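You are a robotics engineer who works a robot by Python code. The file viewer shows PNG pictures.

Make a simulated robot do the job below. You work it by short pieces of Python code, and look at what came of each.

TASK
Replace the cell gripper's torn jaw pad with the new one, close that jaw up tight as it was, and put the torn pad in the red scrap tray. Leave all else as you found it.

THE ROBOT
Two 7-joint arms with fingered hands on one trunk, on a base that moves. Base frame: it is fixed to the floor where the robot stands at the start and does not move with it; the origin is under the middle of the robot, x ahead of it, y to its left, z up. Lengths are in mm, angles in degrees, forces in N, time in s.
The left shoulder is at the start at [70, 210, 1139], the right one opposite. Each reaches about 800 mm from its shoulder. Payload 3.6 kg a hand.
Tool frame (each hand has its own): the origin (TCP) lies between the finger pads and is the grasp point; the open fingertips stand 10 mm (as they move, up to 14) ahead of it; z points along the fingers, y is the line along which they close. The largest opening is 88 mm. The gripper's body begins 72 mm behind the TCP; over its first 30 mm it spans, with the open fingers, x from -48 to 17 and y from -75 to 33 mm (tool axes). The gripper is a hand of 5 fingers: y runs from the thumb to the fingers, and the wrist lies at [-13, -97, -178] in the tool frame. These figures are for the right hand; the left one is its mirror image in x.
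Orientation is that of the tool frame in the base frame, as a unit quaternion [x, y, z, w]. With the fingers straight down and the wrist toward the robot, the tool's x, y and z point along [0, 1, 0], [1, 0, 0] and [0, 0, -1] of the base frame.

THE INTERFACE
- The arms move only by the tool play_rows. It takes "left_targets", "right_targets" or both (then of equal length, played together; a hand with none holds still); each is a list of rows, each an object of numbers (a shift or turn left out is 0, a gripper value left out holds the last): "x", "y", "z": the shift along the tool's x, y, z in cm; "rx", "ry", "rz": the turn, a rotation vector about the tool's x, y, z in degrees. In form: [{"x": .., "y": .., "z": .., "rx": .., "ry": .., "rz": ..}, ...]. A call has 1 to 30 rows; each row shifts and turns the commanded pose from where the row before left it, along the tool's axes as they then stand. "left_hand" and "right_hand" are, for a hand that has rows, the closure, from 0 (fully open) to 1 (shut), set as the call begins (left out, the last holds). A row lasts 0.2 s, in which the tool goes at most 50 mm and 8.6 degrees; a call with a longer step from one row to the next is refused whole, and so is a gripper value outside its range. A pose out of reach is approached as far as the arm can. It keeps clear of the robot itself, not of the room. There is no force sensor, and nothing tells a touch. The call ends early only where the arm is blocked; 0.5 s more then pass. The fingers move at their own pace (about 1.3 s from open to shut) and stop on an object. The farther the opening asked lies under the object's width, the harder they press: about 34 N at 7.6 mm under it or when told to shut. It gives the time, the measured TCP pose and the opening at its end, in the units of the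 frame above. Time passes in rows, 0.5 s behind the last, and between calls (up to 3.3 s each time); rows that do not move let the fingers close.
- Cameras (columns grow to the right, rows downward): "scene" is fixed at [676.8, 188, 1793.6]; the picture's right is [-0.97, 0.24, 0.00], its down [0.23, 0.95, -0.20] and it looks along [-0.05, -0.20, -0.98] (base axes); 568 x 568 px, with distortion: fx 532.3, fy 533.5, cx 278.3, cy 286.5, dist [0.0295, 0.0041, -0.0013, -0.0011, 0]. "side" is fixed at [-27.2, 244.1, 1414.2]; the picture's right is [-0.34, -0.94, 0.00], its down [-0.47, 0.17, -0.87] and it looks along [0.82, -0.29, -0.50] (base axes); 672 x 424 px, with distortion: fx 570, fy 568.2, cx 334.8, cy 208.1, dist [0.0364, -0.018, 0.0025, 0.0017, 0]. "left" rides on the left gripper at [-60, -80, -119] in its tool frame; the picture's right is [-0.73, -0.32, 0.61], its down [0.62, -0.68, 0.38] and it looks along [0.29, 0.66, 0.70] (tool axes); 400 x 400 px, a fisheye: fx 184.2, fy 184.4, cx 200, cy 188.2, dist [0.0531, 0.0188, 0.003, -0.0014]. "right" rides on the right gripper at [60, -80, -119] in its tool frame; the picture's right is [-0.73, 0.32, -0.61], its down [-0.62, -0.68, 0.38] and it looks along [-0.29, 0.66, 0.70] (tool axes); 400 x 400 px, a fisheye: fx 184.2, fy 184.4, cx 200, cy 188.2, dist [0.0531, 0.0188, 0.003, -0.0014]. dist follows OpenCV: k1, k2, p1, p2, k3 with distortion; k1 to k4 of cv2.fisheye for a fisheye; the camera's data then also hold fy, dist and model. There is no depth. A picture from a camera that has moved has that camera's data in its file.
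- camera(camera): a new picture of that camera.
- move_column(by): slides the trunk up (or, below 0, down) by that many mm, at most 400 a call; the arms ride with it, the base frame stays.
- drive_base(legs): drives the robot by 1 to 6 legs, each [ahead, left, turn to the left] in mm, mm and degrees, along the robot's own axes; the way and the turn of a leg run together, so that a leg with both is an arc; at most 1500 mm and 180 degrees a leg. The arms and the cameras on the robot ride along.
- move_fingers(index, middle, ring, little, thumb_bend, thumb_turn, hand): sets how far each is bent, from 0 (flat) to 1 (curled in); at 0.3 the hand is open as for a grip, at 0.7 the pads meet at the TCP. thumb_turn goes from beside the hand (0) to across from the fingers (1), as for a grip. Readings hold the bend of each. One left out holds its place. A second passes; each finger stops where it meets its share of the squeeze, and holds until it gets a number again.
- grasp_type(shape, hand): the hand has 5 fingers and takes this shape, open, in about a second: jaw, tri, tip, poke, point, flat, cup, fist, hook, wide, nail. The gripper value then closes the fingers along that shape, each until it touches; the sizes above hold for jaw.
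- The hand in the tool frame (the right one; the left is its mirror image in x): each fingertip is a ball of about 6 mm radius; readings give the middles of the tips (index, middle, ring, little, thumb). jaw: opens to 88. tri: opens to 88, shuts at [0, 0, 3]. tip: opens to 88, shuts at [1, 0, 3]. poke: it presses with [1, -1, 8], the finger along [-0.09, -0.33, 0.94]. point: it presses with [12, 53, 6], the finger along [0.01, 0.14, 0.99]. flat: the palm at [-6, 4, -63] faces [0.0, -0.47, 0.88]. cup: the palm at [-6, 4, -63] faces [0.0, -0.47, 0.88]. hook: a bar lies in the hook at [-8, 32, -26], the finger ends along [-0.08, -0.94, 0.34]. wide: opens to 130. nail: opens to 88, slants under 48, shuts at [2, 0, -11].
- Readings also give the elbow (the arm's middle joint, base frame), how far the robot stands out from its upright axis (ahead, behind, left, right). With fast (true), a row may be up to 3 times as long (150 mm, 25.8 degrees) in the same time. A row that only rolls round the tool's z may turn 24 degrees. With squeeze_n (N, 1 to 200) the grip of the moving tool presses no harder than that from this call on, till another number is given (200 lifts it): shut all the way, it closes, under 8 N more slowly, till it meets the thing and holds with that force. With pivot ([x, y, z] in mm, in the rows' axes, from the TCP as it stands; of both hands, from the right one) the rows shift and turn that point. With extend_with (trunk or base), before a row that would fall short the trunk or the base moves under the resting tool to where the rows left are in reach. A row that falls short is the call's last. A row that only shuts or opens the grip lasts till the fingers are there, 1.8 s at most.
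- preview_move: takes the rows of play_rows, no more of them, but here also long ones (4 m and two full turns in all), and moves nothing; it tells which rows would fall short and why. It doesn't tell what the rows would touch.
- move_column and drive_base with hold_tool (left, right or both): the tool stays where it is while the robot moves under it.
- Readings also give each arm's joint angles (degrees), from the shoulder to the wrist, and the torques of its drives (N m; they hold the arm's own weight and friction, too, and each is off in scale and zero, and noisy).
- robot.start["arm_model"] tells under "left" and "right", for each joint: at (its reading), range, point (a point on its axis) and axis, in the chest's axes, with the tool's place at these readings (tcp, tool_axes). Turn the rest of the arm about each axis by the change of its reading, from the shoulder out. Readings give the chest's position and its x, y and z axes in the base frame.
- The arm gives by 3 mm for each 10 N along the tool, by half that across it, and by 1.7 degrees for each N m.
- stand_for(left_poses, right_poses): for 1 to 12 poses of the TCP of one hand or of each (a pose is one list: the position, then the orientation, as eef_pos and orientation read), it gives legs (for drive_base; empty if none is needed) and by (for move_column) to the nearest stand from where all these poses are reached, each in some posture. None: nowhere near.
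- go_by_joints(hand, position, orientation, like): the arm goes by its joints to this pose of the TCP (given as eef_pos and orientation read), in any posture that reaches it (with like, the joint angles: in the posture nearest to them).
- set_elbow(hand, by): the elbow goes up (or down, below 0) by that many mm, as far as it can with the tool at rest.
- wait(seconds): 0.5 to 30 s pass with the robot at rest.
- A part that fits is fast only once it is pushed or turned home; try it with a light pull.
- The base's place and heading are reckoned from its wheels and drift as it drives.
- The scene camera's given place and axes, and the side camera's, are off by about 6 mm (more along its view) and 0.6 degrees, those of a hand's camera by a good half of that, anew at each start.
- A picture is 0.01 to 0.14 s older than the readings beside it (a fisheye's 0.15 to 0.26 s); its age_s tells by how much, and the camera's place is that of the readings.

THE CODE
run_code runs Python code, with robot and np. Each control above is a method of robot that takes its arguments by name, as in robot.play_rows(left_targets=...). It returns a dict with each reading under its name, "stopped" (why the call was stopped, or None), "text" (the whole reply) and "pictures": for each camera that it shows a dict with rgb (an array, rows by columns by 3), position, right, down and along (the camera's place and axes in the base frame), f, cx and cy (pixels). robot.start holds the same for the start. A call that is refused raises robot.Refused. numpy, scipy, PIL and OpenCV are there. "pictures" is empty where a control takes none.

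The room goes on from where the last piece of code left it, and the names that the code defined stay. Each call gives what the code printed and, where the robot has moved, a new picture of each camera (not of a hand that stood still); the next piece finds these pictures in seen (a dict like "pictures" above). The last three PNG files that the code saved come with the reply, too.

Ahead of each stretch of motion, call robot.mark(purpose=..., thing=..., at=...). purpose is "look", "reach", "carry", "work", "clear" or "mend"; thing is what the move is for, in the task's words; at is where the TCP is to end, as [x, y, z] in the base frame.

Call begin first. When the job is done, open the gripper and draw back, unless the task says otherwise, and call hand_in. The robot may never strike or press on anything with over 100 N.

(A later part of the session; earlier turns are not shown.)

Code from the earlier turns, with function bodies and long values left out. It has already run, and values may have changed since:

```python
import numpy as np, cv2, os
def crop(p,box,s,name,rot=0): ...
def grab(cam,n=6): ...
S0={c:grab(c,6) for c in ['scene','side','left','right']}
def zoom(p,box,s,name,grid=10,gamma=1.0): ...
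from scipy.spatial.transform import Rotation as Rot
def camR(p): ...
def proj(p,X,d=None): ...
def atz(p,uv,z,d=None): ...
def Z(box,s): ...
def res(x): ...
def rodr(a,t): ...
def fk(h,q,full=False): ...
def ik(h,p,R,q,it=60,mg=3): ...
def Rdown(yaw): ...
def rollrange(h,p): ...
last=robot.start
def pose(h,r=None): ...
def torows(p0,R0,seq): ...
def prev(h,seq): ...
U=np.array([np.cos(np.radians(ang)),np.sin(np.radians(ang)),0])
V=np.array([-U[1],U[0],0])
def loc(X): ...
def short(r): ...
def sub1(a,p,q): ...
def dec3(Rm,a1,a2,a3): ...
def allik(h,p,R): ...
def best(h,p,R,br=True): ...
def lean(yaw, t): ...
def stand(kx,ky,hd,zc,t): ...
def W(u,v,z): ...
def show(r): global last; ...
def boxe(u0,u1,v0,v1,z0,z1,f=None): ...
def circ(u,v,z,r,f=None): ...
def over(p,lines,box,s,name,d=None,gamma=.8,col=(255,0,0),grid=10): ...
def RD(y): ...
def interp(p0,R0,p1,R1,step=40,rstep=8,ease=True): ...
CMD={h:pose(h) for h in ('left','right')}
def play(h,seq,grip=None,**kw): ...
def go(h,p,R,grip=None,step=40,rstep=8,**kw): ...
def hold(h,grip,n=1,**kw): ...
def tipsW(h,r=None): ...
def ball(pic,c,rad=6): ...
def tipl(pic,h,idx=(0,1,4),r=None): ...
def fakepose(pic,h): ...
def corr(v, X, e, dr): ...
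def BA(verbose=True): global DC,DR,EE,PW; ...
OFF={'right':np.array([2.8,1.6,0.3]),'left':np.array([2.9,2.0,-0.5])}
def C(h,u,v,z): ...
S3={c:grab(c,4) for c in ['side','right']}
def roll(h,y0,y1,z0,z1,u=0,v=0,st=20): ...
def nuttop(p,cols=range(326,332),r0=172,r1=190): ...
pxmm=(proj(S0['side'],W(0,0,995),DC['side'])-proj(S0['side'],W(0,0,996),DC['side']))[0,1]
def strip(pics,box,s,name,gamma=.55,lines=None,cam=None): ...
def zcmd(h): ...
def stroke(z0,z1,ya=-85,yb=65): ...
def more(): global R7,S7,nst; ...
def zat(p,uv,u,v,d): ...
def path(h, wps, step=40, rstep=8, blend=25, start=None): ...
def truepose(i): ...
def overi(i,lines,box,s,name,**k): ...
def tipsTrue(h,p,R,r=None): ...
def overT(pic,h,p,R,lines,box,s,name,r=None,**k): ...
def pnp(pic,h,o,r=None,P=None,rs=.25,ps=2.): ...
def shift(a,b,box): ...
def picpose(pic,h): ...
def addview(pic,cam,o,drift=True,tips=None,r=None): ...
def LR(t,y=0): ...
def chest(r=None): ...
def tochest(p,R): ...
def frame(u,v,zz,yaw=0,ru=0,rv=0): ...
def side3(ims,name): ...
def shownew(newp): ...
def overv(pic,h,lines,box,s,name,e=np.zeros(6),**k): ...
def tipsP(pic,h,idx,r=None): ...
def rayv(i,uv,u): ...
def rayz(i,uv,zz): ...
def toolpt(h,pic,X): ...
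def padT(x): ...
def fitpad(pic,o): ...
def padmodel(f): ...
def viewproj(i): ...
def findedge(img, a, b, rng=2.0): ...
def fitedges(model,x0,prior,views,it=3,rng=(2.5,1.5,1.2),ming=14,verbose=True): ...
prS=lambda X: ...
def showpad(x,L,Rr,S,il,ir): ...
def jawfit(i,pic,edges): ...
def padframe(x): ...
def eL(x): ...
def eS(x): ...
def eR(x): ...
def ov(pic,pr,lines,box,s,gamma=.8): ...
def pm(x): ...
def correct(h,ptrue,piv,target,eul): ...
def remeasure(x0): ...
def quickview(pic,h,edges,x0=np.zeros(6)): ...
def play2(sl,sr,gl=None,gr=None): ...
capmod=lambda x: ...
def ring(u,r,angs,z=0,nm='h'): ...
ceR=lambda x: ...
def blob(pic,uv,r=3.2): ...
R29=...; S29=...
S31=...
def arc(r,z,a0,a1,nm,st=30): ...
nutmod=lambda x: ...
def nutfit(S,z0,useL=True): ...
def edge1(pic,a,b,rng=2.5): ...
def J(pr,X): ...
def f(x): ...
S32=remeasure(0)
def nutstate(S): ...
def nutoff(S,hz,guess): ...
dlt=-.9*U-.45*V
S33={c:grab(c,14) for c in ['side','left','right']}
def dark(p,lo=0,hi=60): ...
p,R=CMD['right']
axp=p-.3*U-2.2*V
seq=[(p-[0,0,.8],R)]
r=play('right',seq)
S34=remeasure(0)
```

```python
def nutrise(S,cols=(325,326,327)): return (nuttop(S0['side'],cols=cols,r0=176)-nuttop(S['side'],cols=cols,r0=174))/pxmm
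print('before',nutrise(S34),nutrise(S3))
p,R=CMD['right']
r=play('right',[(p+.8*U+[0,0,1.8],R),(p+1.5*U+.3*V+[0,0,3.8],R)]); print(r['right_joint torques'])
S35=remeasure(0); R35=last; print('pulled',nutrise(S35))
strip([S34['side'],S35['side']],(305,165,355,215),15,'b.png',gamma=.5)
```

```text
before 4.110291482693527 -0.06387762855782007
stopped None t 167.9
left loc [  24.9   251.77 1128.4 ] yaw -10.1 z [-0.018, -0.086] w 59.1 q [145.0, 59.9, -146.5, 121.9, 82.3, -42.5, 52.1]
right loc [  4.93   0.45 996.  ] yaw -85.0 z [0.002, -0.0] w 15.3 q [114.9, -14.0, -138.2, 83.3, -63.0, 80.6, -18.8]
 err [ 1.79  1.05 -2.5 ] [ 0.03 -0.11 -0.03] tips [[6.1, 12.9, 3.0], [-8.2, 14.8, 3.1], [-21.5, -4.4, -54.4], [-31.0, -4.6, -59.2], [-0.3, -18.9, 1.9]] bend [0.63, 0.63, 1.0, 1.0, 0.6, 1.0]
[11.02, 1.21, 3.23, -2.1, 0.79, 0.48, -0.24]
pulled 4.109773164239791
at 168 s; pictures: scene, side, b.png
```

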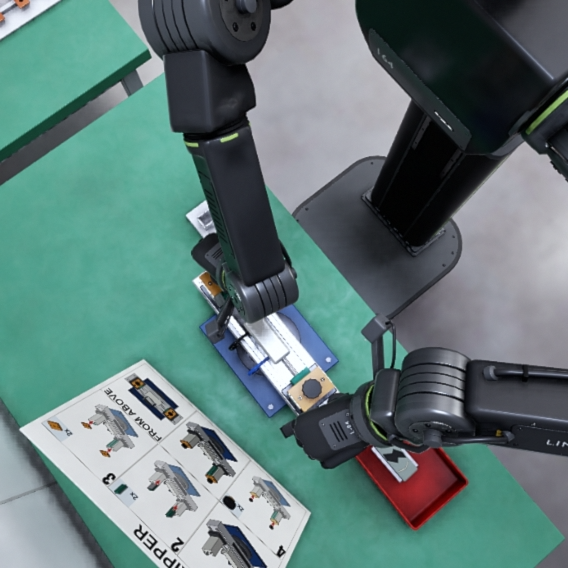

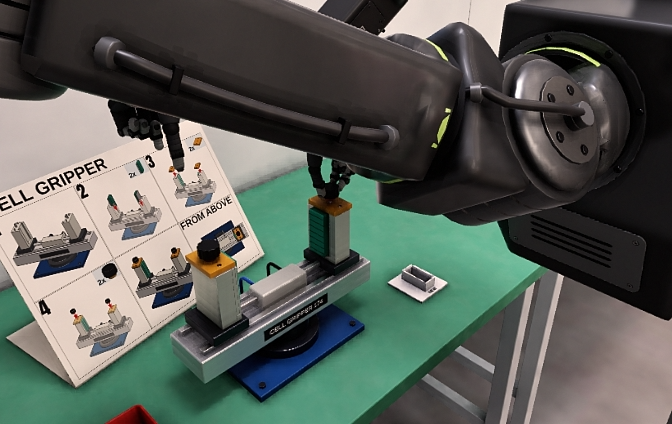

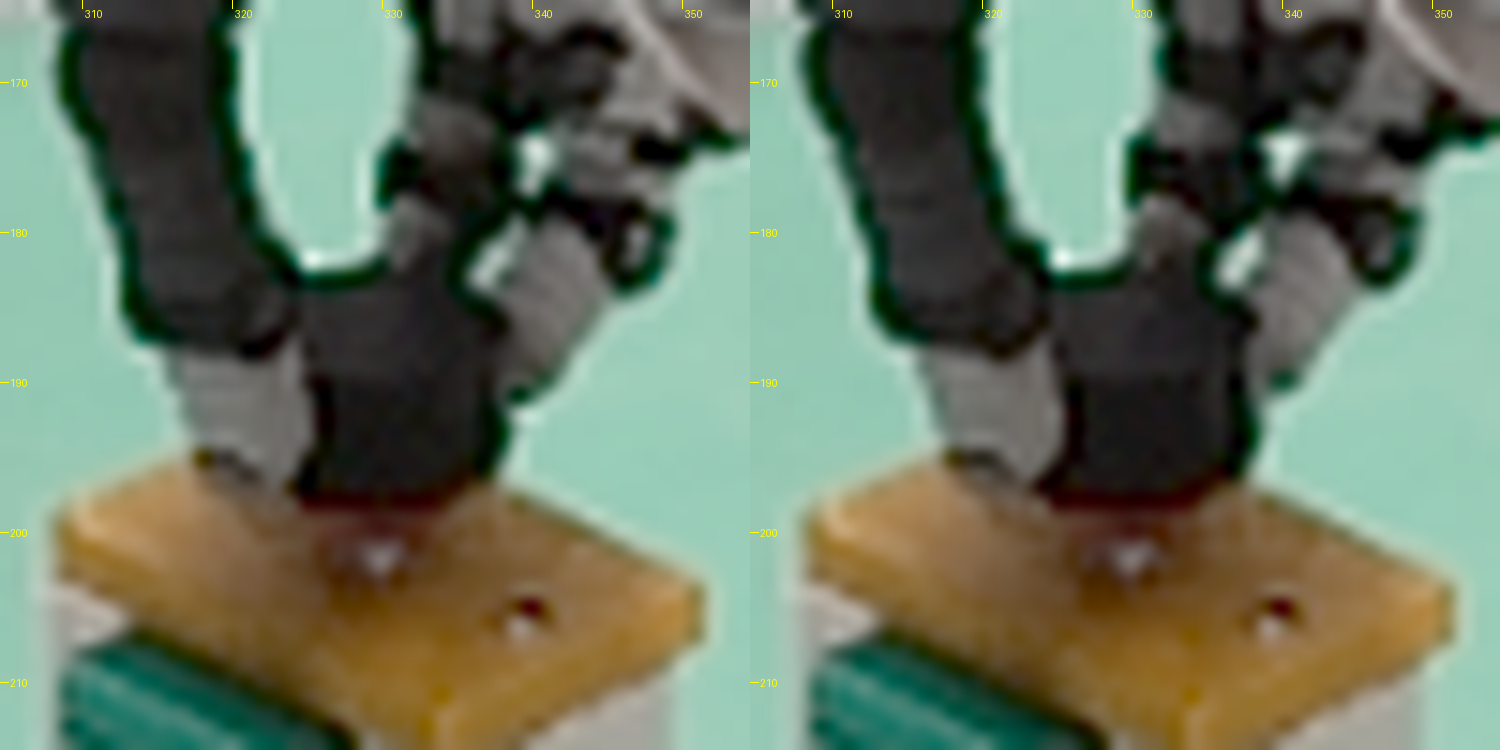

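```python
OFF['right']=np.array([2.9,1.4,0.3]); rs=[4.11]
def back(z):
    p,R=CMD['right']; sq=roll('right',-85,65,z,z,st=23); n=len(sq); d=p-C('right',0,0,z)
    sq=[(q+d*(1-(k+1)/n),Rq) for k,(q,Rq) in enumerate(sq)]
    return play('right',[CMD['right']]+sq,grip=.5)
def down():
    global SS
    z=990.6+rs[-1]
    r=back(z)
    ro=(184.57-nuttop(grab('side',4),r0=175))/pxmm
    r=play('right',[CMD['right']]+roll('right',65,-85,z,z-.6,st=20),grip=1.0)
    SS={c:grab(c,4) for c in ('side','right')}; rs.append(nutrise(SS)); print('>> open view',round(ro,2),'after',np.round(rs,2),r['right_joint torques'])
    return r
for k in range(4):
    r=down()
    if r['stopped'] or not(.15<rs[-2]-rs[-1]<.95): break
zoom(SS['side'],(295,160,375,230),8,'c.png',gamma=.6)
```

```text
stopped None t 171.7
left loc [  24.74  251.18 1128.7 ] yaw -10.1 z [-0.016, -0.085] w 59.1 q [144.7, 59.8, -146.6, 121.8, 82.2, -42.2, 52.1]
right loc [  3.62   2.15 994.7 ] yaw 64.7 z [0.0, 0.0] w 44.2 q [110.4, 25.8, -131.9, 109.6, -100.6, 18.3, -153.9]
 err [ 0.72  0.75 -0.31] [ 0.    0.   -0.26] tips [[6.6, 27.8, 3.1], [-7.3, 28.2, 3.1], [-21.2, -6.4, -46.7], [-31.1, -7.4, -52.7], [-0.2, -28.7, 2.5]] bend [0.5, 0.5, 0.95, 0.96, 0.5, 1.0]
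stopped None t 175.1
left loc [  25.11  250.79 1128.7 ] yaw -10.1 z [-0.017, -0.083] w 59.1 q [145.1, 59.7, -146.4, 121.8, 82.7, -42.6, 51.8]
right loc [  5.15   0.46 993.7 ] yaw -85.2 z [0.002, -0.002] w 16.8 q [114.3, -14.0, -138.0, 82.7, -63.2, 81.1, -18.6]
 err [ 2.25 -0.94 -0.71] [-0.08 -0.14 -0.25] tips [[6.7, 14.9, 3.0], [-10.0, 14.2, 3.1], [-21.0, -3.9, -54.6], [-30.4, -4.1, -58.9], [8.6, -14.9, 1.3]] bend [0.62, 0.63, 1.0, 1.0, 0.6, 0.96]
>> open view 4.2 after [4.11 3.75] [10.36, 1.17, 3.28, -3.26, 0.44, 0.14, -0.06]
stopped None t 178.6
left loc [  24.5   251.62 1128.6 ] yaw -10.1 z [-0.015, -0.087] w 59.1 q [145.0, 59.7, -146.6, 121.7, 82.6, -42.4, 51.8]
right loc [  1.67   1.51 994.4 ] yaw 64.9 z [-0.001, -0.002] w 44.8 q [111.0, 25.5, -132.6, 109.6, -99.8, 17.6, -154.2]
 err [-1.23  0.11 -0.25] [-0.11  0.   -0.14] tips [[7.0, 27.7, 3.0], [-6.5, 27.9, 3.1], [-20.9, -6.4, -46.1], [-30.5, -6.7, -52.4], [-1.5, -28.1, 2.9]] bend [0.5, 0.5, 0.95, 0.96, 0.5, 1.0]
stopped None t 182.2
left loc [  24.6   251.36 1128.8 ] yaw -10.1 z [-0.016, -0.085] w 59.1 q [145.0, 59.6, -146.5, 121.7, 82.7, -42.5, 51.8]
right loc [  2.85   0.96 993.4 ] yaw -85.0 z [-0.001, -0.004] w 16.4 q [114.1, -13.9, -137.7, 82.9, -63.6, 81.3, -18.6]
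 err [-0.05 -0.44 -0.65] [-0.22 -0.06 -0.03] tips [[6.4, 17.6, 2.9], [-10.1, 14.3, 3.4], [-21.1, -3.9, -55.1], [-30.9, -3.6, -59.0], [4.6, -16.5, 2.0]] bend [0.6, 0.63, 1.0, 1.0, 0.59, 0.98]
>> open view 3.56 after [4.11 3.75 3.21] [11.61, 2.6, 1.88, -4.96, -0.33, 0.26, 0.09]
stopped None t 185.8
left loc [  24.6   251.36 1128.8 ] yaw -10.1 z [-0.016, -0.085] w 59.1 q [145.1, 59.7, -146.6, 121.7, 82.6, -42.4, 51.8]
right loc [  3.91   1.36 993.9 ] yaw 65.2 z [0.005, -0.003] w 44.2 q [111.3, 25.3, -133.0, 109.8, -100.5, 17.2, -153.7]
 err [ 1.01 -0.04 -0.21] [-0.   -0.34  0.2 ] tips [[6.8, 28.1, 2.8], [-6.9, 28.2, 4.0], [-20.7, -5.2, -47.4], [-29.1, -5.9, -51.7], [0.0, -28.4, 1.1]] bend [0.5, 0.5, 0.95, 0.96, 0.5, 1.0]
stopped None t 189.0
left loc [  24.79  251.05 1128.7 ] yaw -10.1 z [-0.017, -0.083] w 59.1 q [145.0, 59.6, -146.6, 121.8, 82.5, -42.4, 51.9]
right loc [  2.25   0.14 991.7 ] yaw -85.2 z [0.007, -0.005] w 16.0 q [114.0, -14.0, -137.8, 83.0, -63.8, 81.1, -17.8]
 err [-0.65 -1.26 -1.81] [-0.1  -0.5  -0.25] tips [[6.4, 15.9, 2.7], [-8.3, 13.6, 4.1], [-20.6, -3.4, -54.1], [-30.2, -4.5, -60.1], [4.8, -17.2, 2.2]] bend [0.62, 0.62, 1.0, 1.0, 0.58, 0.99]
>> open view 3.25 after [4.11 3.75 3.21 2.39] [10.92, 1.47, 2.73, -4.52, 0.03, 0.1, 0.02]
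stopped None t 192.6
left loc [  24.56  251.27 1128.7 ] yaw -10.1 z [-0.016, -0.085] w 59.1 q [145.0, 59.7, -146.7, 121.7, 82.5, -42.3, 51.9]
right loc [  3.27   1.87 991.8 ] yaw 65.0 z [0.004, 0.0] w 44.3 q [111.0, 25.3, -132.9, 109.7, -101.0, 17.2, -153.2]
 err [ 0.37  0.47 -1.49] [ 0.11 -0.23 -0.03] tips [[8.5, 26.8, 3.0], [-8.0, 27.9, 2.6], [-20.3, -5.6, -46.7], [-30.1, -6.9, -51.9], [0.3, -28.8, 1.8]] bend [0.5, 0.5, 0.95, 0.96, 0.5, 1.0]
stopped None t 196.2
left loc [  24.14  250.36 1128.3 ] yaw -10.1 z [-0.016, -0.085] w 59.1 q [145.0, 59.6, -146.7, 121.7, 82.6, -42.3, 51.9]
right loc [  1.71   0.16 992.  ] yaw -85.2 z [0.005, -0.007] w 15.2 q [113.7, -14.1, -137.9, 82.7, -63.8, 81.3, -18.0]
 err [-1.19 -1.24 -0.69] [-0.24 -0.42 -0.25] tips [[5.7, 15.8, 2.9], [-7.5, 13.6, 2.5], [-20.6, -4.0, -55.3], [-31.0, -5.2, -59.3], [10.1, -14.8, 2.2]] bend [0.61, 0.63, 1.0, 1.0, 0.6, 0.95]
>> open view 2.43 after [4.11 3.75 3.21 2.39 2.16] [11.26, 1.1, 3.5, -5.4, -0.16, -0.44, 0.05]
at 196 s; pictures: scene, right, side, c.png
```

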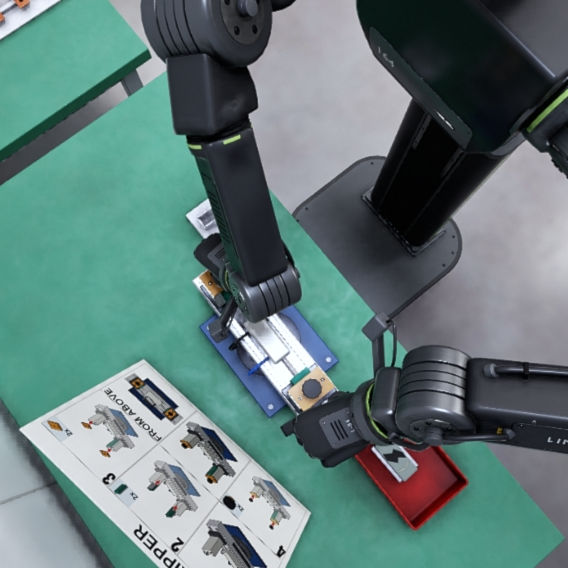

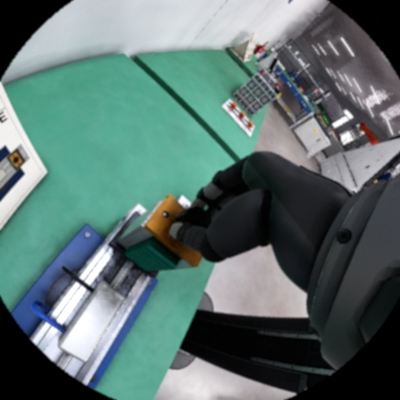

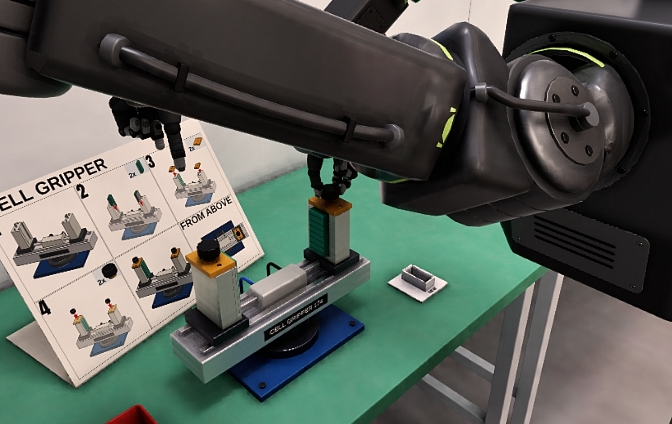

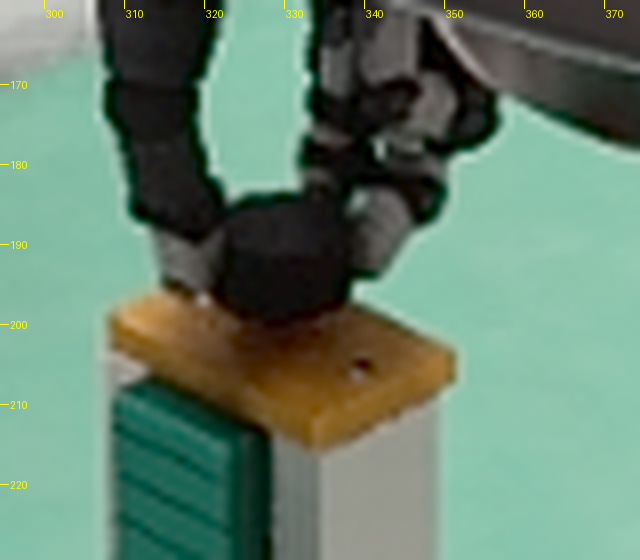

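```python
BX=1.5
def roll(h,y0,y1,z0,z1,u=0,v=0,st=20):
    n=int(np.ceil(abs(y1-y0)/st))+1; wt=np.ones(n); wt[0]=wt[-1]=.5; s=np.cumsum(wt)/wt.sum()
    return [(C(h,u,v,z0+(z1-z0)*t)-BX*RD(y0+(y1-y0)*t)[:,0],RD(y0+(y1-y0)*t)) for t in s]
def back(z,y0=-85,y1=65):
    p,R=CMD['right']; sq=roll('right',y0,y1,z,z,st=23); n=len(sq); d=p-(C('right',0,0,z)-BX*RD(y0)[:,0])
    sq=[(q+d*(1-(k+1)/n),Rq) for k,(q,Rq) in enumerate(sq)]
    return play('right',[CMD['right']]+sq,grip=.5)
for k in range(3):
    r=down()
    if r['stopped'] or rs[-1]<.75: break
zoom(SS['side'],(295,160,375,230),8,'c.png',gamma=.6)
```

```text
stopped None t 199.7
left loc [  25.1   251.24 1129.2 ] yaw -10.1 z [-0.018, -0.086] w 59.1 q [144.8, 59.6, -146.9, 121.8, 82.1, -42.0, 52.2]
right loc [  4.42   0.79 991.5 ] yaw 65.0 z [0.002, -0.001] w 44.2 q [110.5, 25.3, -132.7, 109.3, -101.2, 17.4, -153.2]
 err [ 0.16  0.02 -1.56] [-0.   -0.11 -0.03] tips [[7.4, 28.0, 2.5], [-7.4, 27.6, 3.1], [-21.0, -6.1, -47.3], [-31.4, -7.4, -52.2], [0.6, -28.2, 1.6]] bend [0.49, 0.5, 0.95, 0.96, 0.5, 1.0]
stopped None t 203.5
left loc [  23.82  249.18 1129.1 ] yaw -10.1 z [-0.016, -0.085] w 59.1 q [145.1, 59.4, -146.6, 121.5, 83.0, -42.3, 51.6]
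right loc [ -1.02   0.21 991.8 ] yaw -85.0 z [0.004, -0.003] w 16.2 q [114.1, -13.9, -137.6, 83.5, -63.7, 81.0, -17.9]
 err [-2.42 -1.06 -0.66] [-0.05 -0.25 -0.03] tips [[6.4, 17.2, 3.3], [-8.9, 11.7, 2.1], [-21.1, -4.5, -55.4], [-30.5, -5.2, -59.2], [9.6, -16.2, 2.2]] bend [0.6, 0.65, 1.0, 1.0, 0.59, 0.95]
>> open view 1.84 after [4.11 3.75 3.21 2.39 2.16 1.37] [12.14, 2.28, 2.71, -7.23, -0.75, -0.33, 0.27]
stopped None t 207.1
left loc [  23.8   251.29 1128.9 ] yaw -10.1 z [-0.016, -0.085] w 59.1 q [145.3, 59.6, -146.8, 121.7, 82.8, -42.3, 51.7]
right loc [  4.55   1.06 991.1 ] yaw 64.9 z [0.0, 0.0] w 43.9 q [111.0, 25.2, -133.0, 109.3, -99.5, 17.2, -154.3]
 err [ 0.29  0.3  -1.17] [ 0.    0.   -0.14] tips [[7.6, 28.0, 3.0], [-8.5, 28.0, 3.1], [-20.8, -6.8, -47.2], [-30.2, -6.8, -52.2], [1.0, -29.6, 2.3]] bend [0.5, 0.5, 0.95, 0.96, 0.5, 1.0]
stopped None t 210.3
left loc [  23.6   250.39 1128.6 ] yaw -10.1 z [-0.016, -0.085] w 59.1 q [145.0, 59.4, -146.8, 121.7, 82.6, -42.1, 52.0]
right loc [ -0.45   0.72 990.2 ] yaw -85.0 z [0.0, 0.002] w 16.2 q [113.6, -13.8, -137.6, 83.2, -64.1, 80.9, -17.8]
 err [-1.86 -0.55 -1.47] [ 0.11  0.03 -0.03] tips [[7.8, 15.3, 3.4], [-6.9, 14.7, 3.4], [-21.7, -3.8, -55.2], [-31.2, -3.8, -60.2], [3.2, -17.0, 2.6]] bend [0.6, 0.62, 1.0, 1.0, 0.58, 0.99]
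>> open view 1.5 after [4.11 3.75 3.21 2.39 2.16 1.37 0.89] [11.88, 1.97, 2.82, -6.21, -0.59, -0.25, 0.17]
stopped None t 213.7
left loc [  22.62  250.4  1128.1 ] yaw -10.1 z [-0.015, -0.087] w 59.1 q [145.0, 59.6, -147.0, 121.8, 82.3, -42.0, 52.1]
right loc [  3.72   1.66 990.9 ] yaw 65.1 z [0.004, -0.002] w 44.4 q [110.4, 25.3, -132.8, 109.2, -100.9, 17.2, -153.8]
 err [-0.54  0.9  -0.89] [-0.   -0.23  0.09] tips [[6.7, 28.5, 3.4], [-7.4, 28.0, 2.7], [-21.2, -5.7, -45.7], [-30.2, -7.4, -51.9], [-1.0, -28.6, 2.0]] bend [0.5, 0.5, 0.95, 0.96, 0.5, 1.0]
stopped None t 217.6
left loc [  23.18  249.48 1130.2 ] yaw -10.1 z [-0.016, -0.085] w 59.1 q [145.1, 59.4, -146.8, 121.6, 82.8, -42.1, 51.8]
right loc [ -1.71   0.86 989.5 ] yaw -85.4 z [0.001, -0.004] w 16.8 q [113.5, -14.1, -137.8, 83.0, -63.6, 81.1, -17.7]
 err [-3.11 -0.41 -1.69] [-0.19 -0.17 -0.36] tips [[4.5, 18.1, 3.8], [-9.2, 12.8, 2.6], [-21.1, -3.6, -55.5], [-30.1, -5.1, -58.9], [8.2, -15.0, 1.9]] bend [0.59, 0.64, 1.0, 1.0, 0.58, 0.96]
>> open view 0.83 after [4.11 3.75 3.21 2.39 2.16 1.37 0.89 0.38] [12.68, 2.33, 2.75, -7.31, -1.05, -0.57, 0.25]
at 218 s; pictures: scene, right, side, c.png
```

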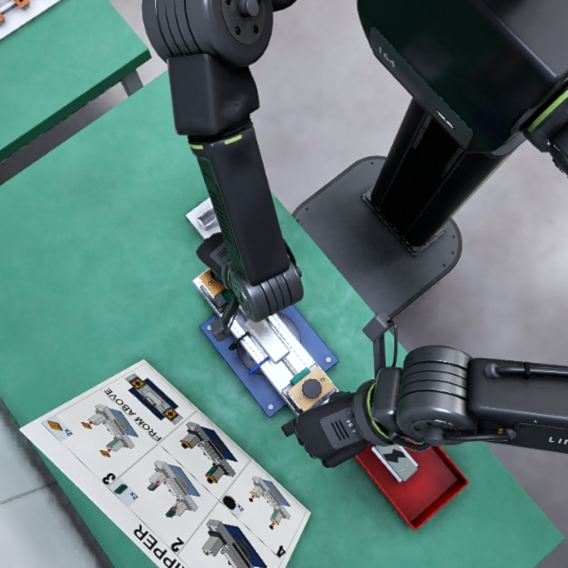

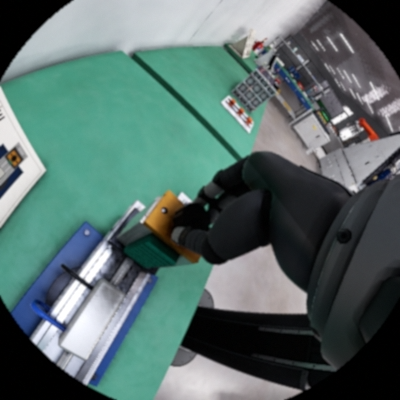

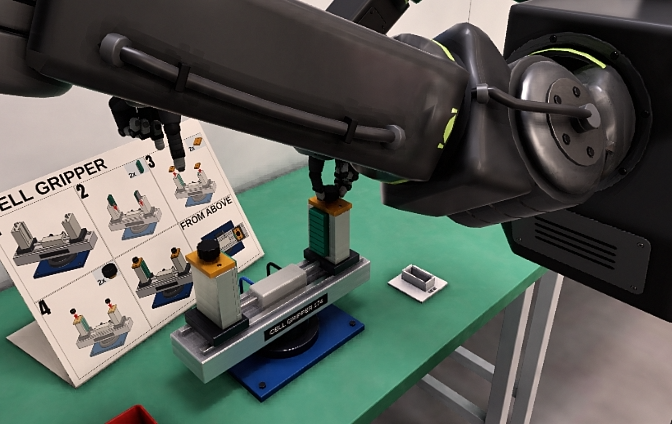

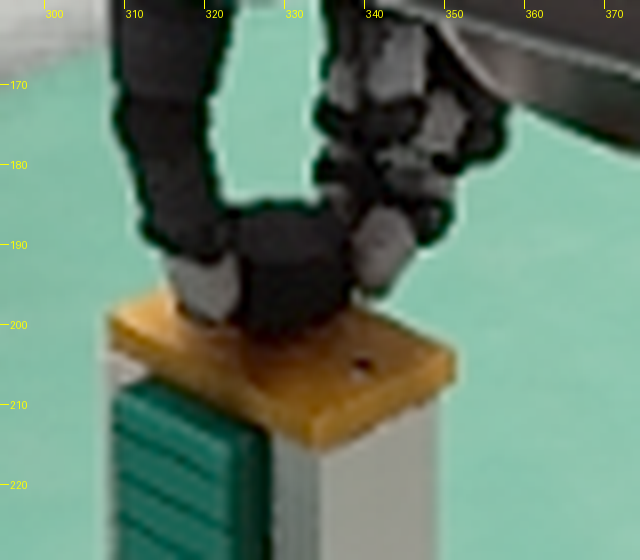

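```python
pC,RC=CMD['right']; BX=0; OFF['right']=np.array([3.4,1.3,0.3])
r=back(990.8); TQ0=r['right_joint torques']; print(TQ0)
S36={c:grab(c,6) for c in ('side','right')}; R36=last; print((184.57-nuttop(S36['side'],r0=175))/pxmm)
def nuttool(pic,x):
    p,R=picpose(pic,'right'); f=lambda a,b,c:p+R@np.array([x[0]+a,x[1]+b,x[2]+c]); return circ(0,0,0,13.8,f)+circ(0,0,13.5,13.8,f)
side3([over(S36['right'],nuttool(S36['right'],(0,0,-4))+tipsP(S36['right'],'right',(0,1,4)),(160,185,230,265),10,None,DC['right'],gamma=.5),over(S29['right'],nuttool(S29['right'],(0,0,-4))+tipsP(S29['right'],'right',(0,1,4),R29),(160,185,230,265),10,None,DC['right'],gamma=.5)],'a.png')
strip([S0['side'],S36['side']],(305,170,355,215),15,'b.png',gamma=.5)
```

```text
stopped None t 221.1
left loc [  22.45  251.47 1129.  ] yaw -10.1 z [-0.016, -0.085] w 59.1 q [145.4, 59.5, -146.9, 121.7, 83.0, -42.3, 51.7]
right loc [  1.06   2.34 988.7 ] yaw 65.1 z [-0.001, -0.002] w 45.3 q [109.6, 26.1, -131.2, 109.6, -101.4, 18.8, -153.8]
 err [-2.34  1.04 -2.4 ] [-0.11  0.    0.09] tips [[7.9, 27.3, 2.5], [-8.6, 28.0, 2.9], [-20.7, -6.0, -46.5], [-30.9, -7.1, -51.5], [0.2, -29.0, 1.7]] bend [0.5, 0.5, 0.95, 0.96, 0.5, 1.0]
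[10.54, 0.19, 4.14, -1.64, 0.08, -0.36, -0.04]
0.3887589597405158
at 221 s; pictures: scene, right, side, a.png, b.png
```

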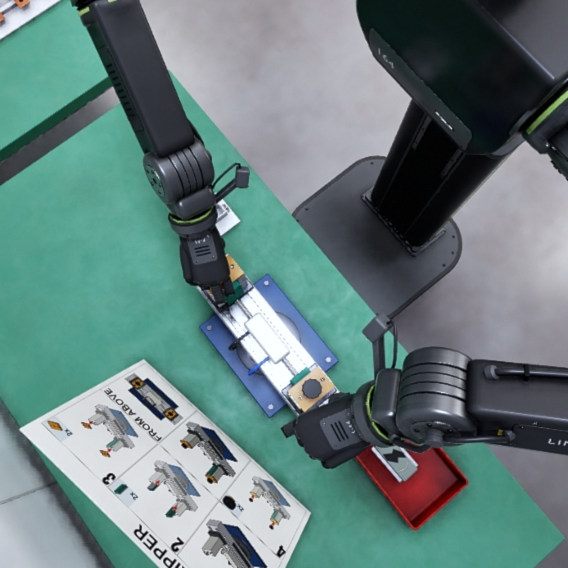

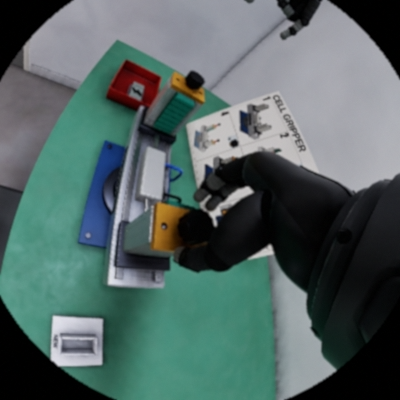

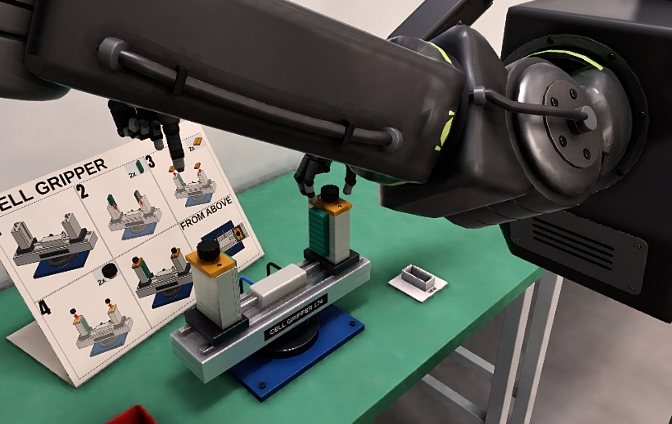

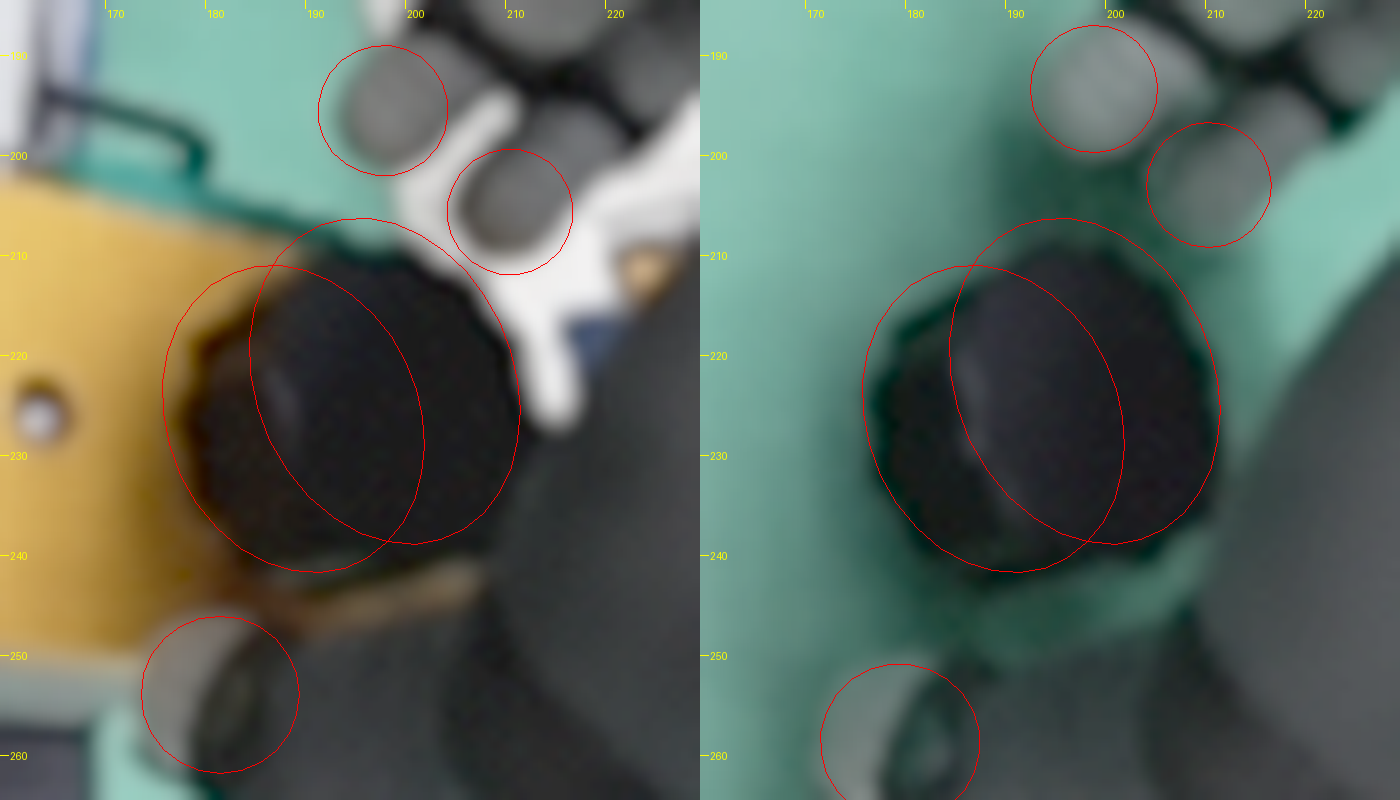

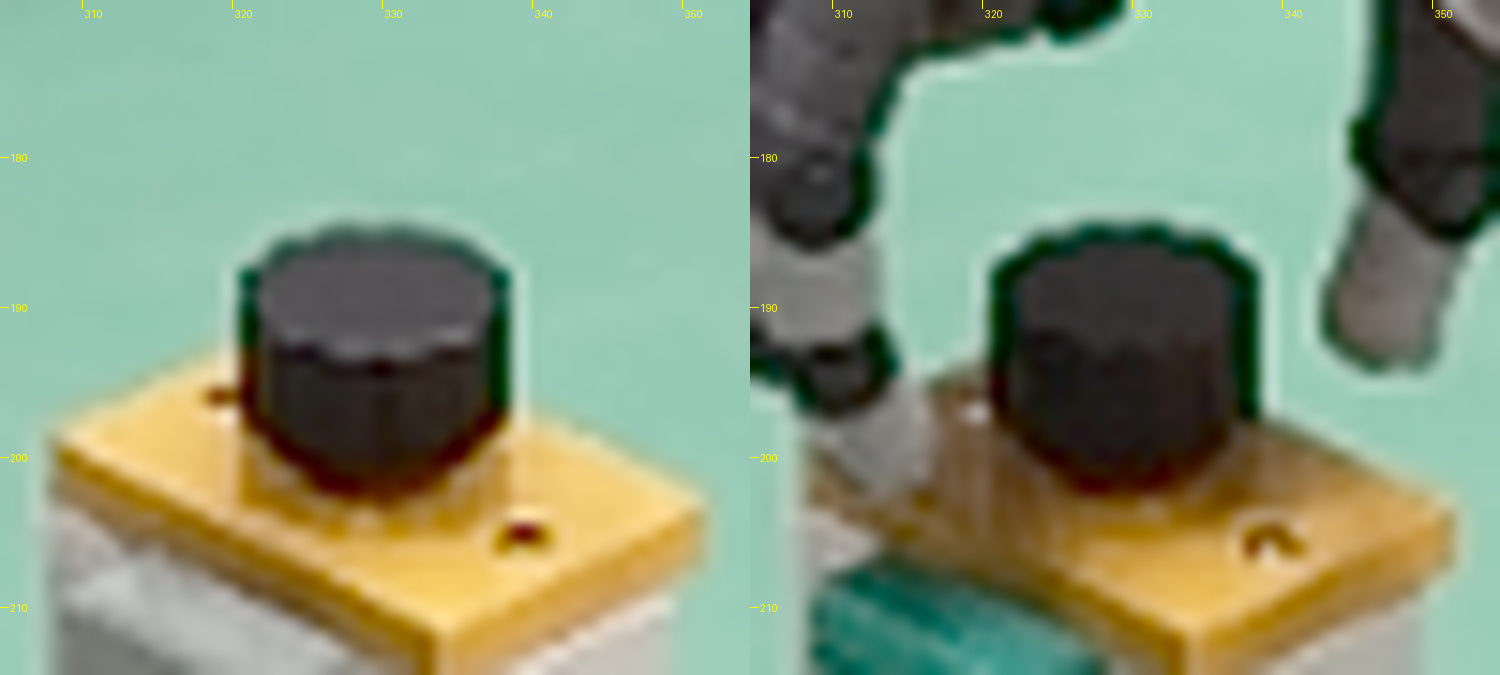

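```python
import inspect
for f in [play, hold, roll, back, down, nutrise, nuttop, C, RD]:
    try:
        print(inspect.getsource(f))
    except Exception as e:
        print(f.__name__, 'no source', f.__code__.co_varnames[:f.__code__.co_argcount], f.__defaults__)
print(CMD['right'], OFF, BX)
sp=grab('side',6)
print((184.57-nuttop(sp,r0=175))/pxmm)
rp=grab('right',3)
zoom(rp,(100,80,300,280),4,'r.png')
print(rs[-1]['text'] if isinstance(rs[-1],dict) else type(rs[-1]))
```

```text
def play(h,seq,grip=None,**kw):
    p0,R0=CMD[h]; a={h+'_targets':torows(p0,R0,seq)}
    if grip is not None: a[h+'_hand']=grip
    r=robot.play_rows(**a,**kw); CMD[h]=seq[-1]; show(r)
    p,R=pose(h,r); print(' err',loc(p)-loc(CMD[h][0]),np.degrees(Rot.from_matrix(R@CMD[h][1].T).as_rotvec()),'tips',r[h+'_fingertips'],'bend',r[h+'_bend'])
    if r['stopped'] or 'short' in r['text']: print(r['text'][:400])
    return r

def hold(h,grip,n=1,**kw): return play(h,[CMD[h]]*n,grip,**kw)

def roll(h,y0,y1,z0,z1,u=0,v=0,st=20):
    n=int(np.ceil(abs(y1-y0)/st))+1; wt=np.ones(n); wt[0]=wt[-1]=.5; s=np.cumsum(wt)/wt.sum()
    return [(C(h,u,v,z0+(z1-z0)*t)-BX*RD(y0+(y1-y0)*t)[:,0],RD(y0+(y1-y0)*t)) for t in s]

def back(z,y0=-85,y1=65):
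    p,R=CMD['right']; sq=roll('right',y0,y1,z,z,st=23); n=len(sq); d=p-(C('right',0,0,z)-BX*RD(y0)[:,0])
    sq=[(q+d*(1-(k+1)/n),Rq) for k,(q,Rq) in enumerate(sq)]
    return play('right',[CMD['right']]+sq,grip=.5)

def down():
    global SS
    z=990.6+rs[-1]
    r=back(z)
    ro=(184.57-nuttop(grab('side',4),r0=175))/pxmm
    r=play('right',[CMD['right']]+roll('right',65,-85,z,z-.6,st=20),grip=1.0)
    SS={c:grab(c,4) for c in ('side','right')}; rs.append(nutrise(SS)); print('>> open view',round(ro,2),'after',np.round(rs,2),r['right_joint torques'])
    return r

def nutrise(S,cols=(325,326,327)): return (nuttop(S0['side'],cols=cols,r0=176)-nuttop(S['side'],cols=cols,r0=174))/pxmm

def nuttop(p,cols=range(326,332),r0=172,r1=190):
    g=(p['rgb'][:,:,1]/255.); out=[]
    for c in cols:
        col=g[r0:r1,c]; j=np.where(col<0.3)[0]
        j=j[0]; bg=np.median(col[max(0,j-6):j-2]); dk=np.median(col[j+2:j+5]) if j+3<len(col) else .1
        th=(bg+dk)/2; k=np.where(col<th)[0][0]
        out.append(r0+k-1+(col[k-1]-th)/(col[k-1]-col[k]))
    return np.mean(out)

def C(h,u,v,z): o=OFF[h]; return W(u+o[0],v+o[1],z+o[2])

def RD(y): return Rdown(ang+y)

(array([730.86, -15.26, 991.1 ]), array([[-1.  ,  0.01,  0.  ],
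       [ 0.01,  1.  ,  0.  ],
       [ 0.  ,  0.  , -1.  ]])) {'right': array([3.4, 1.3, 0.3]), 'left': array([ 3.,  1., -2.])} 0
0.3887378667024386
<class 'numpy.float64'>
at 221 s; pictures: r.png
```

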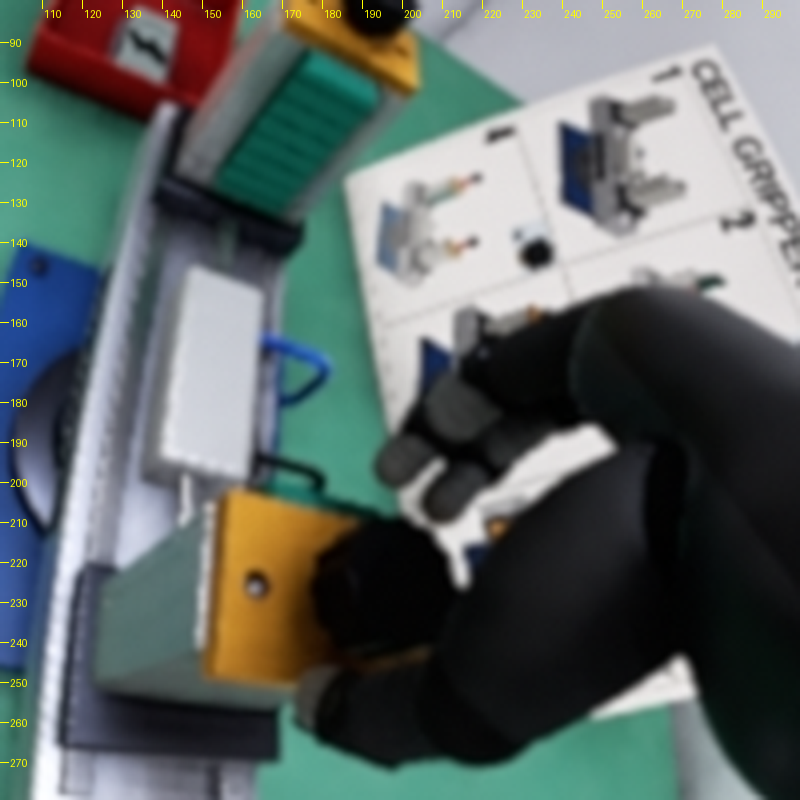

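```python
robot.mark(purpose='work', thing='thumb nut: tighten', at=list(map(float,C('right',0,0,990.5))))
print(np.round(rs,2))
r=play('right',[CMD['right']]+roll('right',65,-25,990.8,990.5,st=20),grip=1.0)
print(r['right_joint torques'])
SS={c:grab(c,4) for c in ('side','right')}
print(nutrise(SS))
zoom(SS['right'],(130,140,270,280),5,'r.png',gamma=.6)
zoom(SS['side'],(290,140,370,220),8,'s.png',gamma=.6)
```

```text
[4.11 3.75 3.21 2.39 2.16 1.37 0.89 0.38]
stopped None t 224.0
left loc [  23.83  250.39 1128.5 ] yaw -10.1 z [-0.017, -0.083] w 59.1 q [145.2, 59.4, -147.0, 121.9, 82.3, -42.1, 52.3]
right loc [  4.54   0.08 988.6 ] yaw -25.4 z [0.003, -0.001] w 18.0 q [106.2, 6.9, -123.8, 109.5, -115.4, 78.8, -45.3]
 err [ 1.14 -1.22 -2.2 ] [-0.   -0.16 -0.41] tips [[5.4, 15.7, 3.3], [-10.9, 15.1, 2.9], [-21.4, -3.8, -54.4], [-30.9, -5.3, -58.6], [9.9, -14.0, 1.0]] bend [0.62, 0.64, 1.0, 1.0, 0.6, 0.95]
[10.81, 0.59, 3.57, -0.1, 0.21, 0.56, -0.08]
code19:8: RuntimeWarning: divide by zero encountered in scalar divide
  out.append(r0+k-1+(col[k-1]-th)/(col[k-1]-col[k]))
inf
at 224 s; pictures: scene, right, side, r.png, s.png
```

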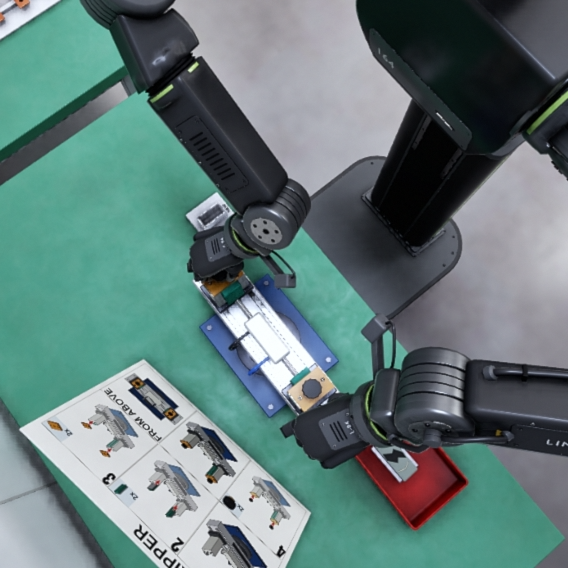

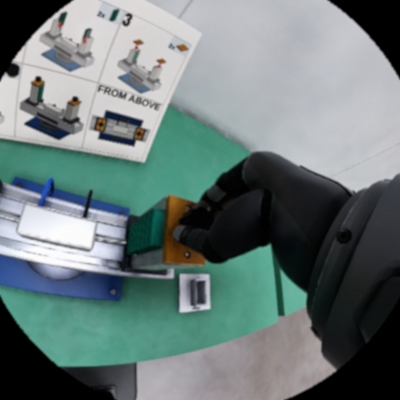

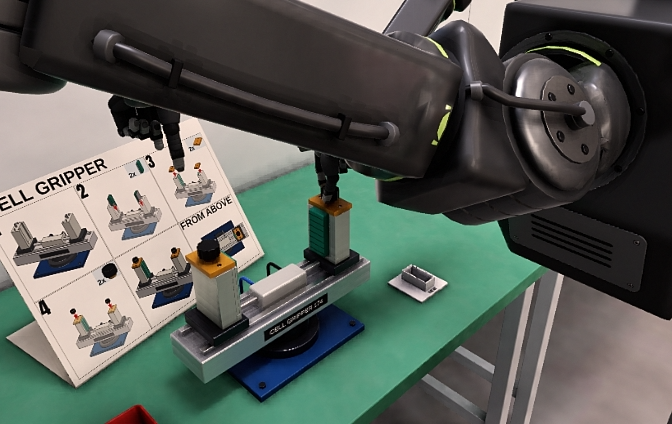

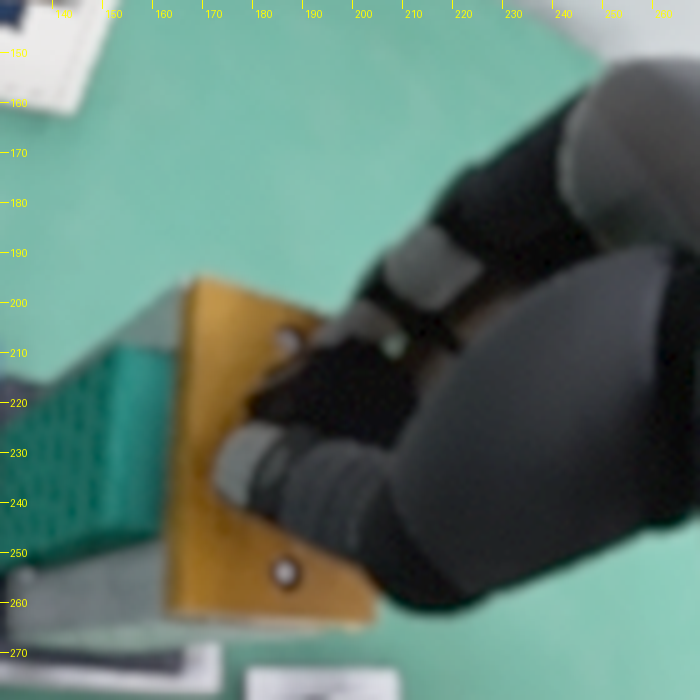

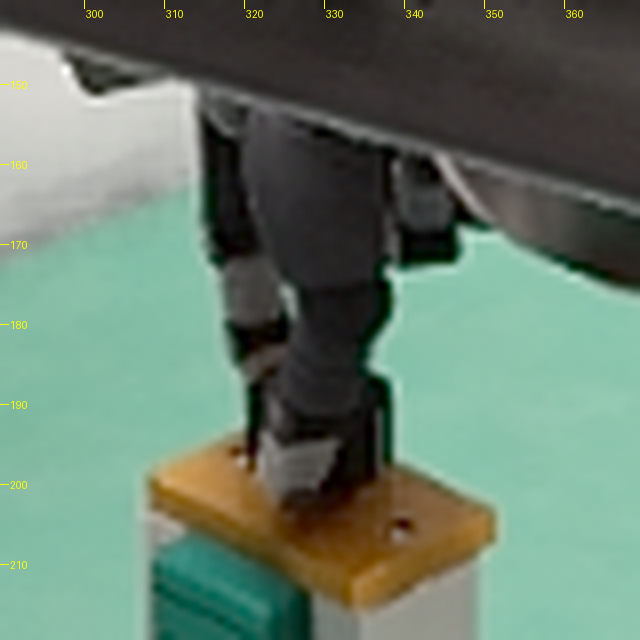

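```python
r=play('right',roll('right',-25,-55,990.5,990.4,st=15))
print(r['right_joint torques'])
SS2={c:grab(c,4) for c in ('side','right')}
zoom(SS2['right'],(130,140,270,280),5,'r.png',gamma=.6)
zoom(SS2['side'],(290,140,370,220),8,'s.png',gamma=.6)
```

```text
stopped None t 225.2
left loc [  24.9   252.98 1128.2 ] yaw -10.1 z [-0.018, -0.086] w 59.1 q [145.5, 59.4, -146.9, 122.2, 82.3, -42.3, 52.6]
right loc [  4.96   6.27 989.1 ] yaw -55.2 z [0.01, -0.005] w 16.9 q [110.6, -4.6, -128.8, 97.1, -91.7, 81.4, -27.6]
 err [ 1.56  4.97 -1.6 ] [-0.01 -0.67 -0.19] tips [[8.9, 11.7, 2.1], [-8.7, 19.2, 3.3], [-20.1, -3.9, -54.8], [-30.9, -5.3, -58.6], [-2.9, -15.0, 0.7]] bend [0.66, 0.58, 1.0, 1.0, 0.6, 1.0]
[9.1, 2.33, 1.0, 3.06, 1.88, 2.02, -0.37]
at 225 s; pictures: scene, right, side, r.png, s.png
```

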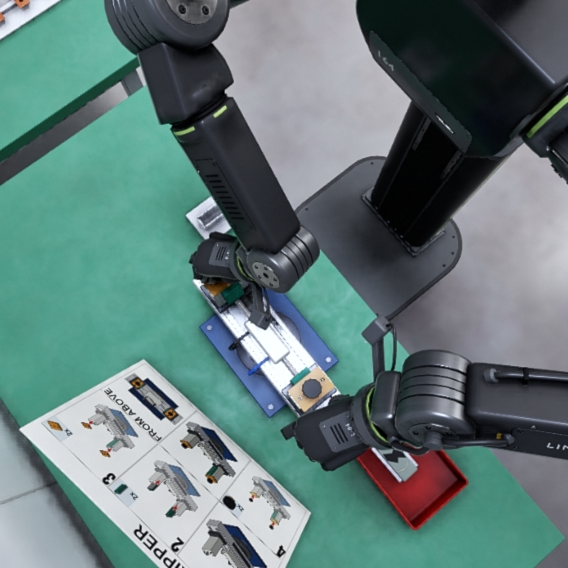

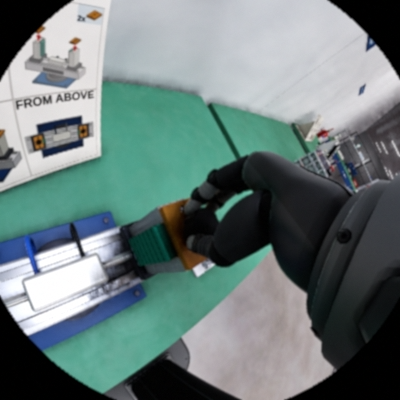

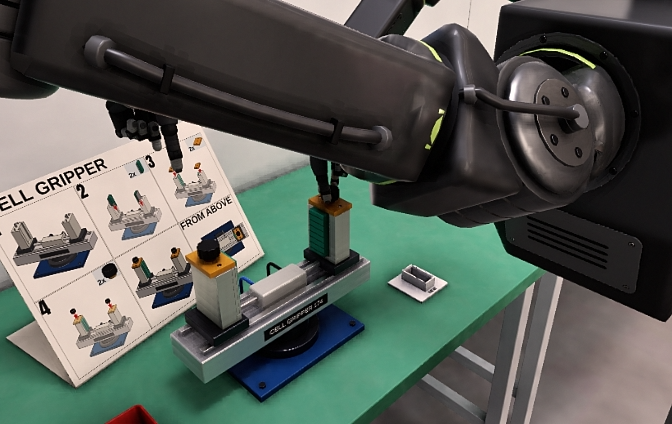

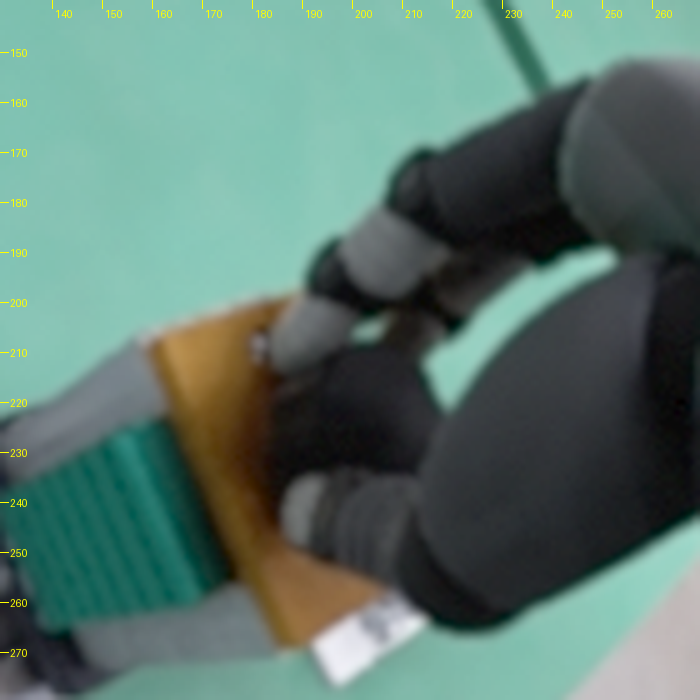

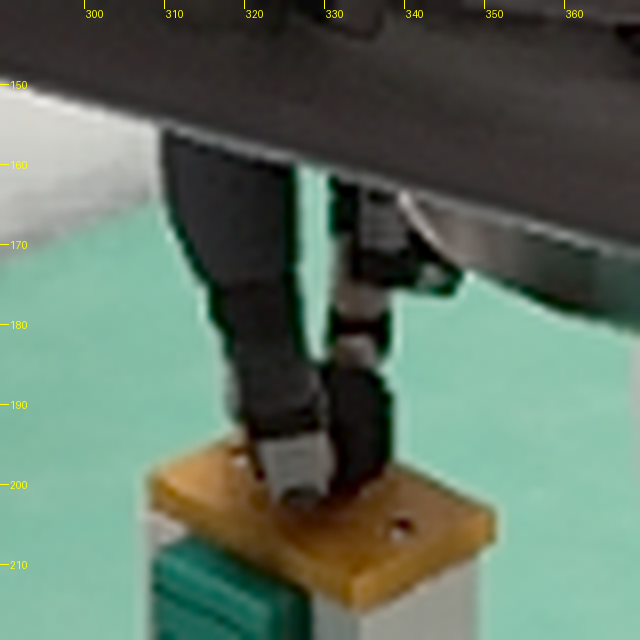

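```python
r=play('right',roll('right',-55,-70,990.4,990.4,st=15))
print(r['right_joint torques'])
SS3={c:grab(c,4) for c in ('side','right')}
zoom(SS3['right'],(130,140,270,280),5,'r.png',gamma=.6)
zoom(SS3['side'],(290,140,370,220),8,'s.png',gamma=.6)
```

```text
stopped None t 226.2
left loc [  26.93  249.73 1127.2 ] yaw -10.1 z [-0.017, -0.083] w 59.1 q [145.8, 59.6, -146.9, 122.1, 82.7, -42.5, 52.1]
right loc [  6.83   1.23 988.6 ] yaw -70.3 z [0.008, 0.002] w 18.5 q [112.4, -9.0, -132.4, 90.3, -78.5, 81.2, -21.8]
 err [ 3.43 -0.07 -2.1 ] [ 0.28 -0.38 -0.27] tips [[4.0, 14.0, 3.5], [-9.3, 15.3, 2.9], [-20.1, -3.9, -54.8], [-30.9, -5.3, -58.6], [4.2, -16.7, 1.3]] bend [0.63, 0.61, 1.0, 1.0, 0.59, 0.99]
[8.03, -0.03, 3.16, 3.2, 2.03, 0.99, -0.43]
at 226 s; pictures: scene, right, side, r.png, s.png
```

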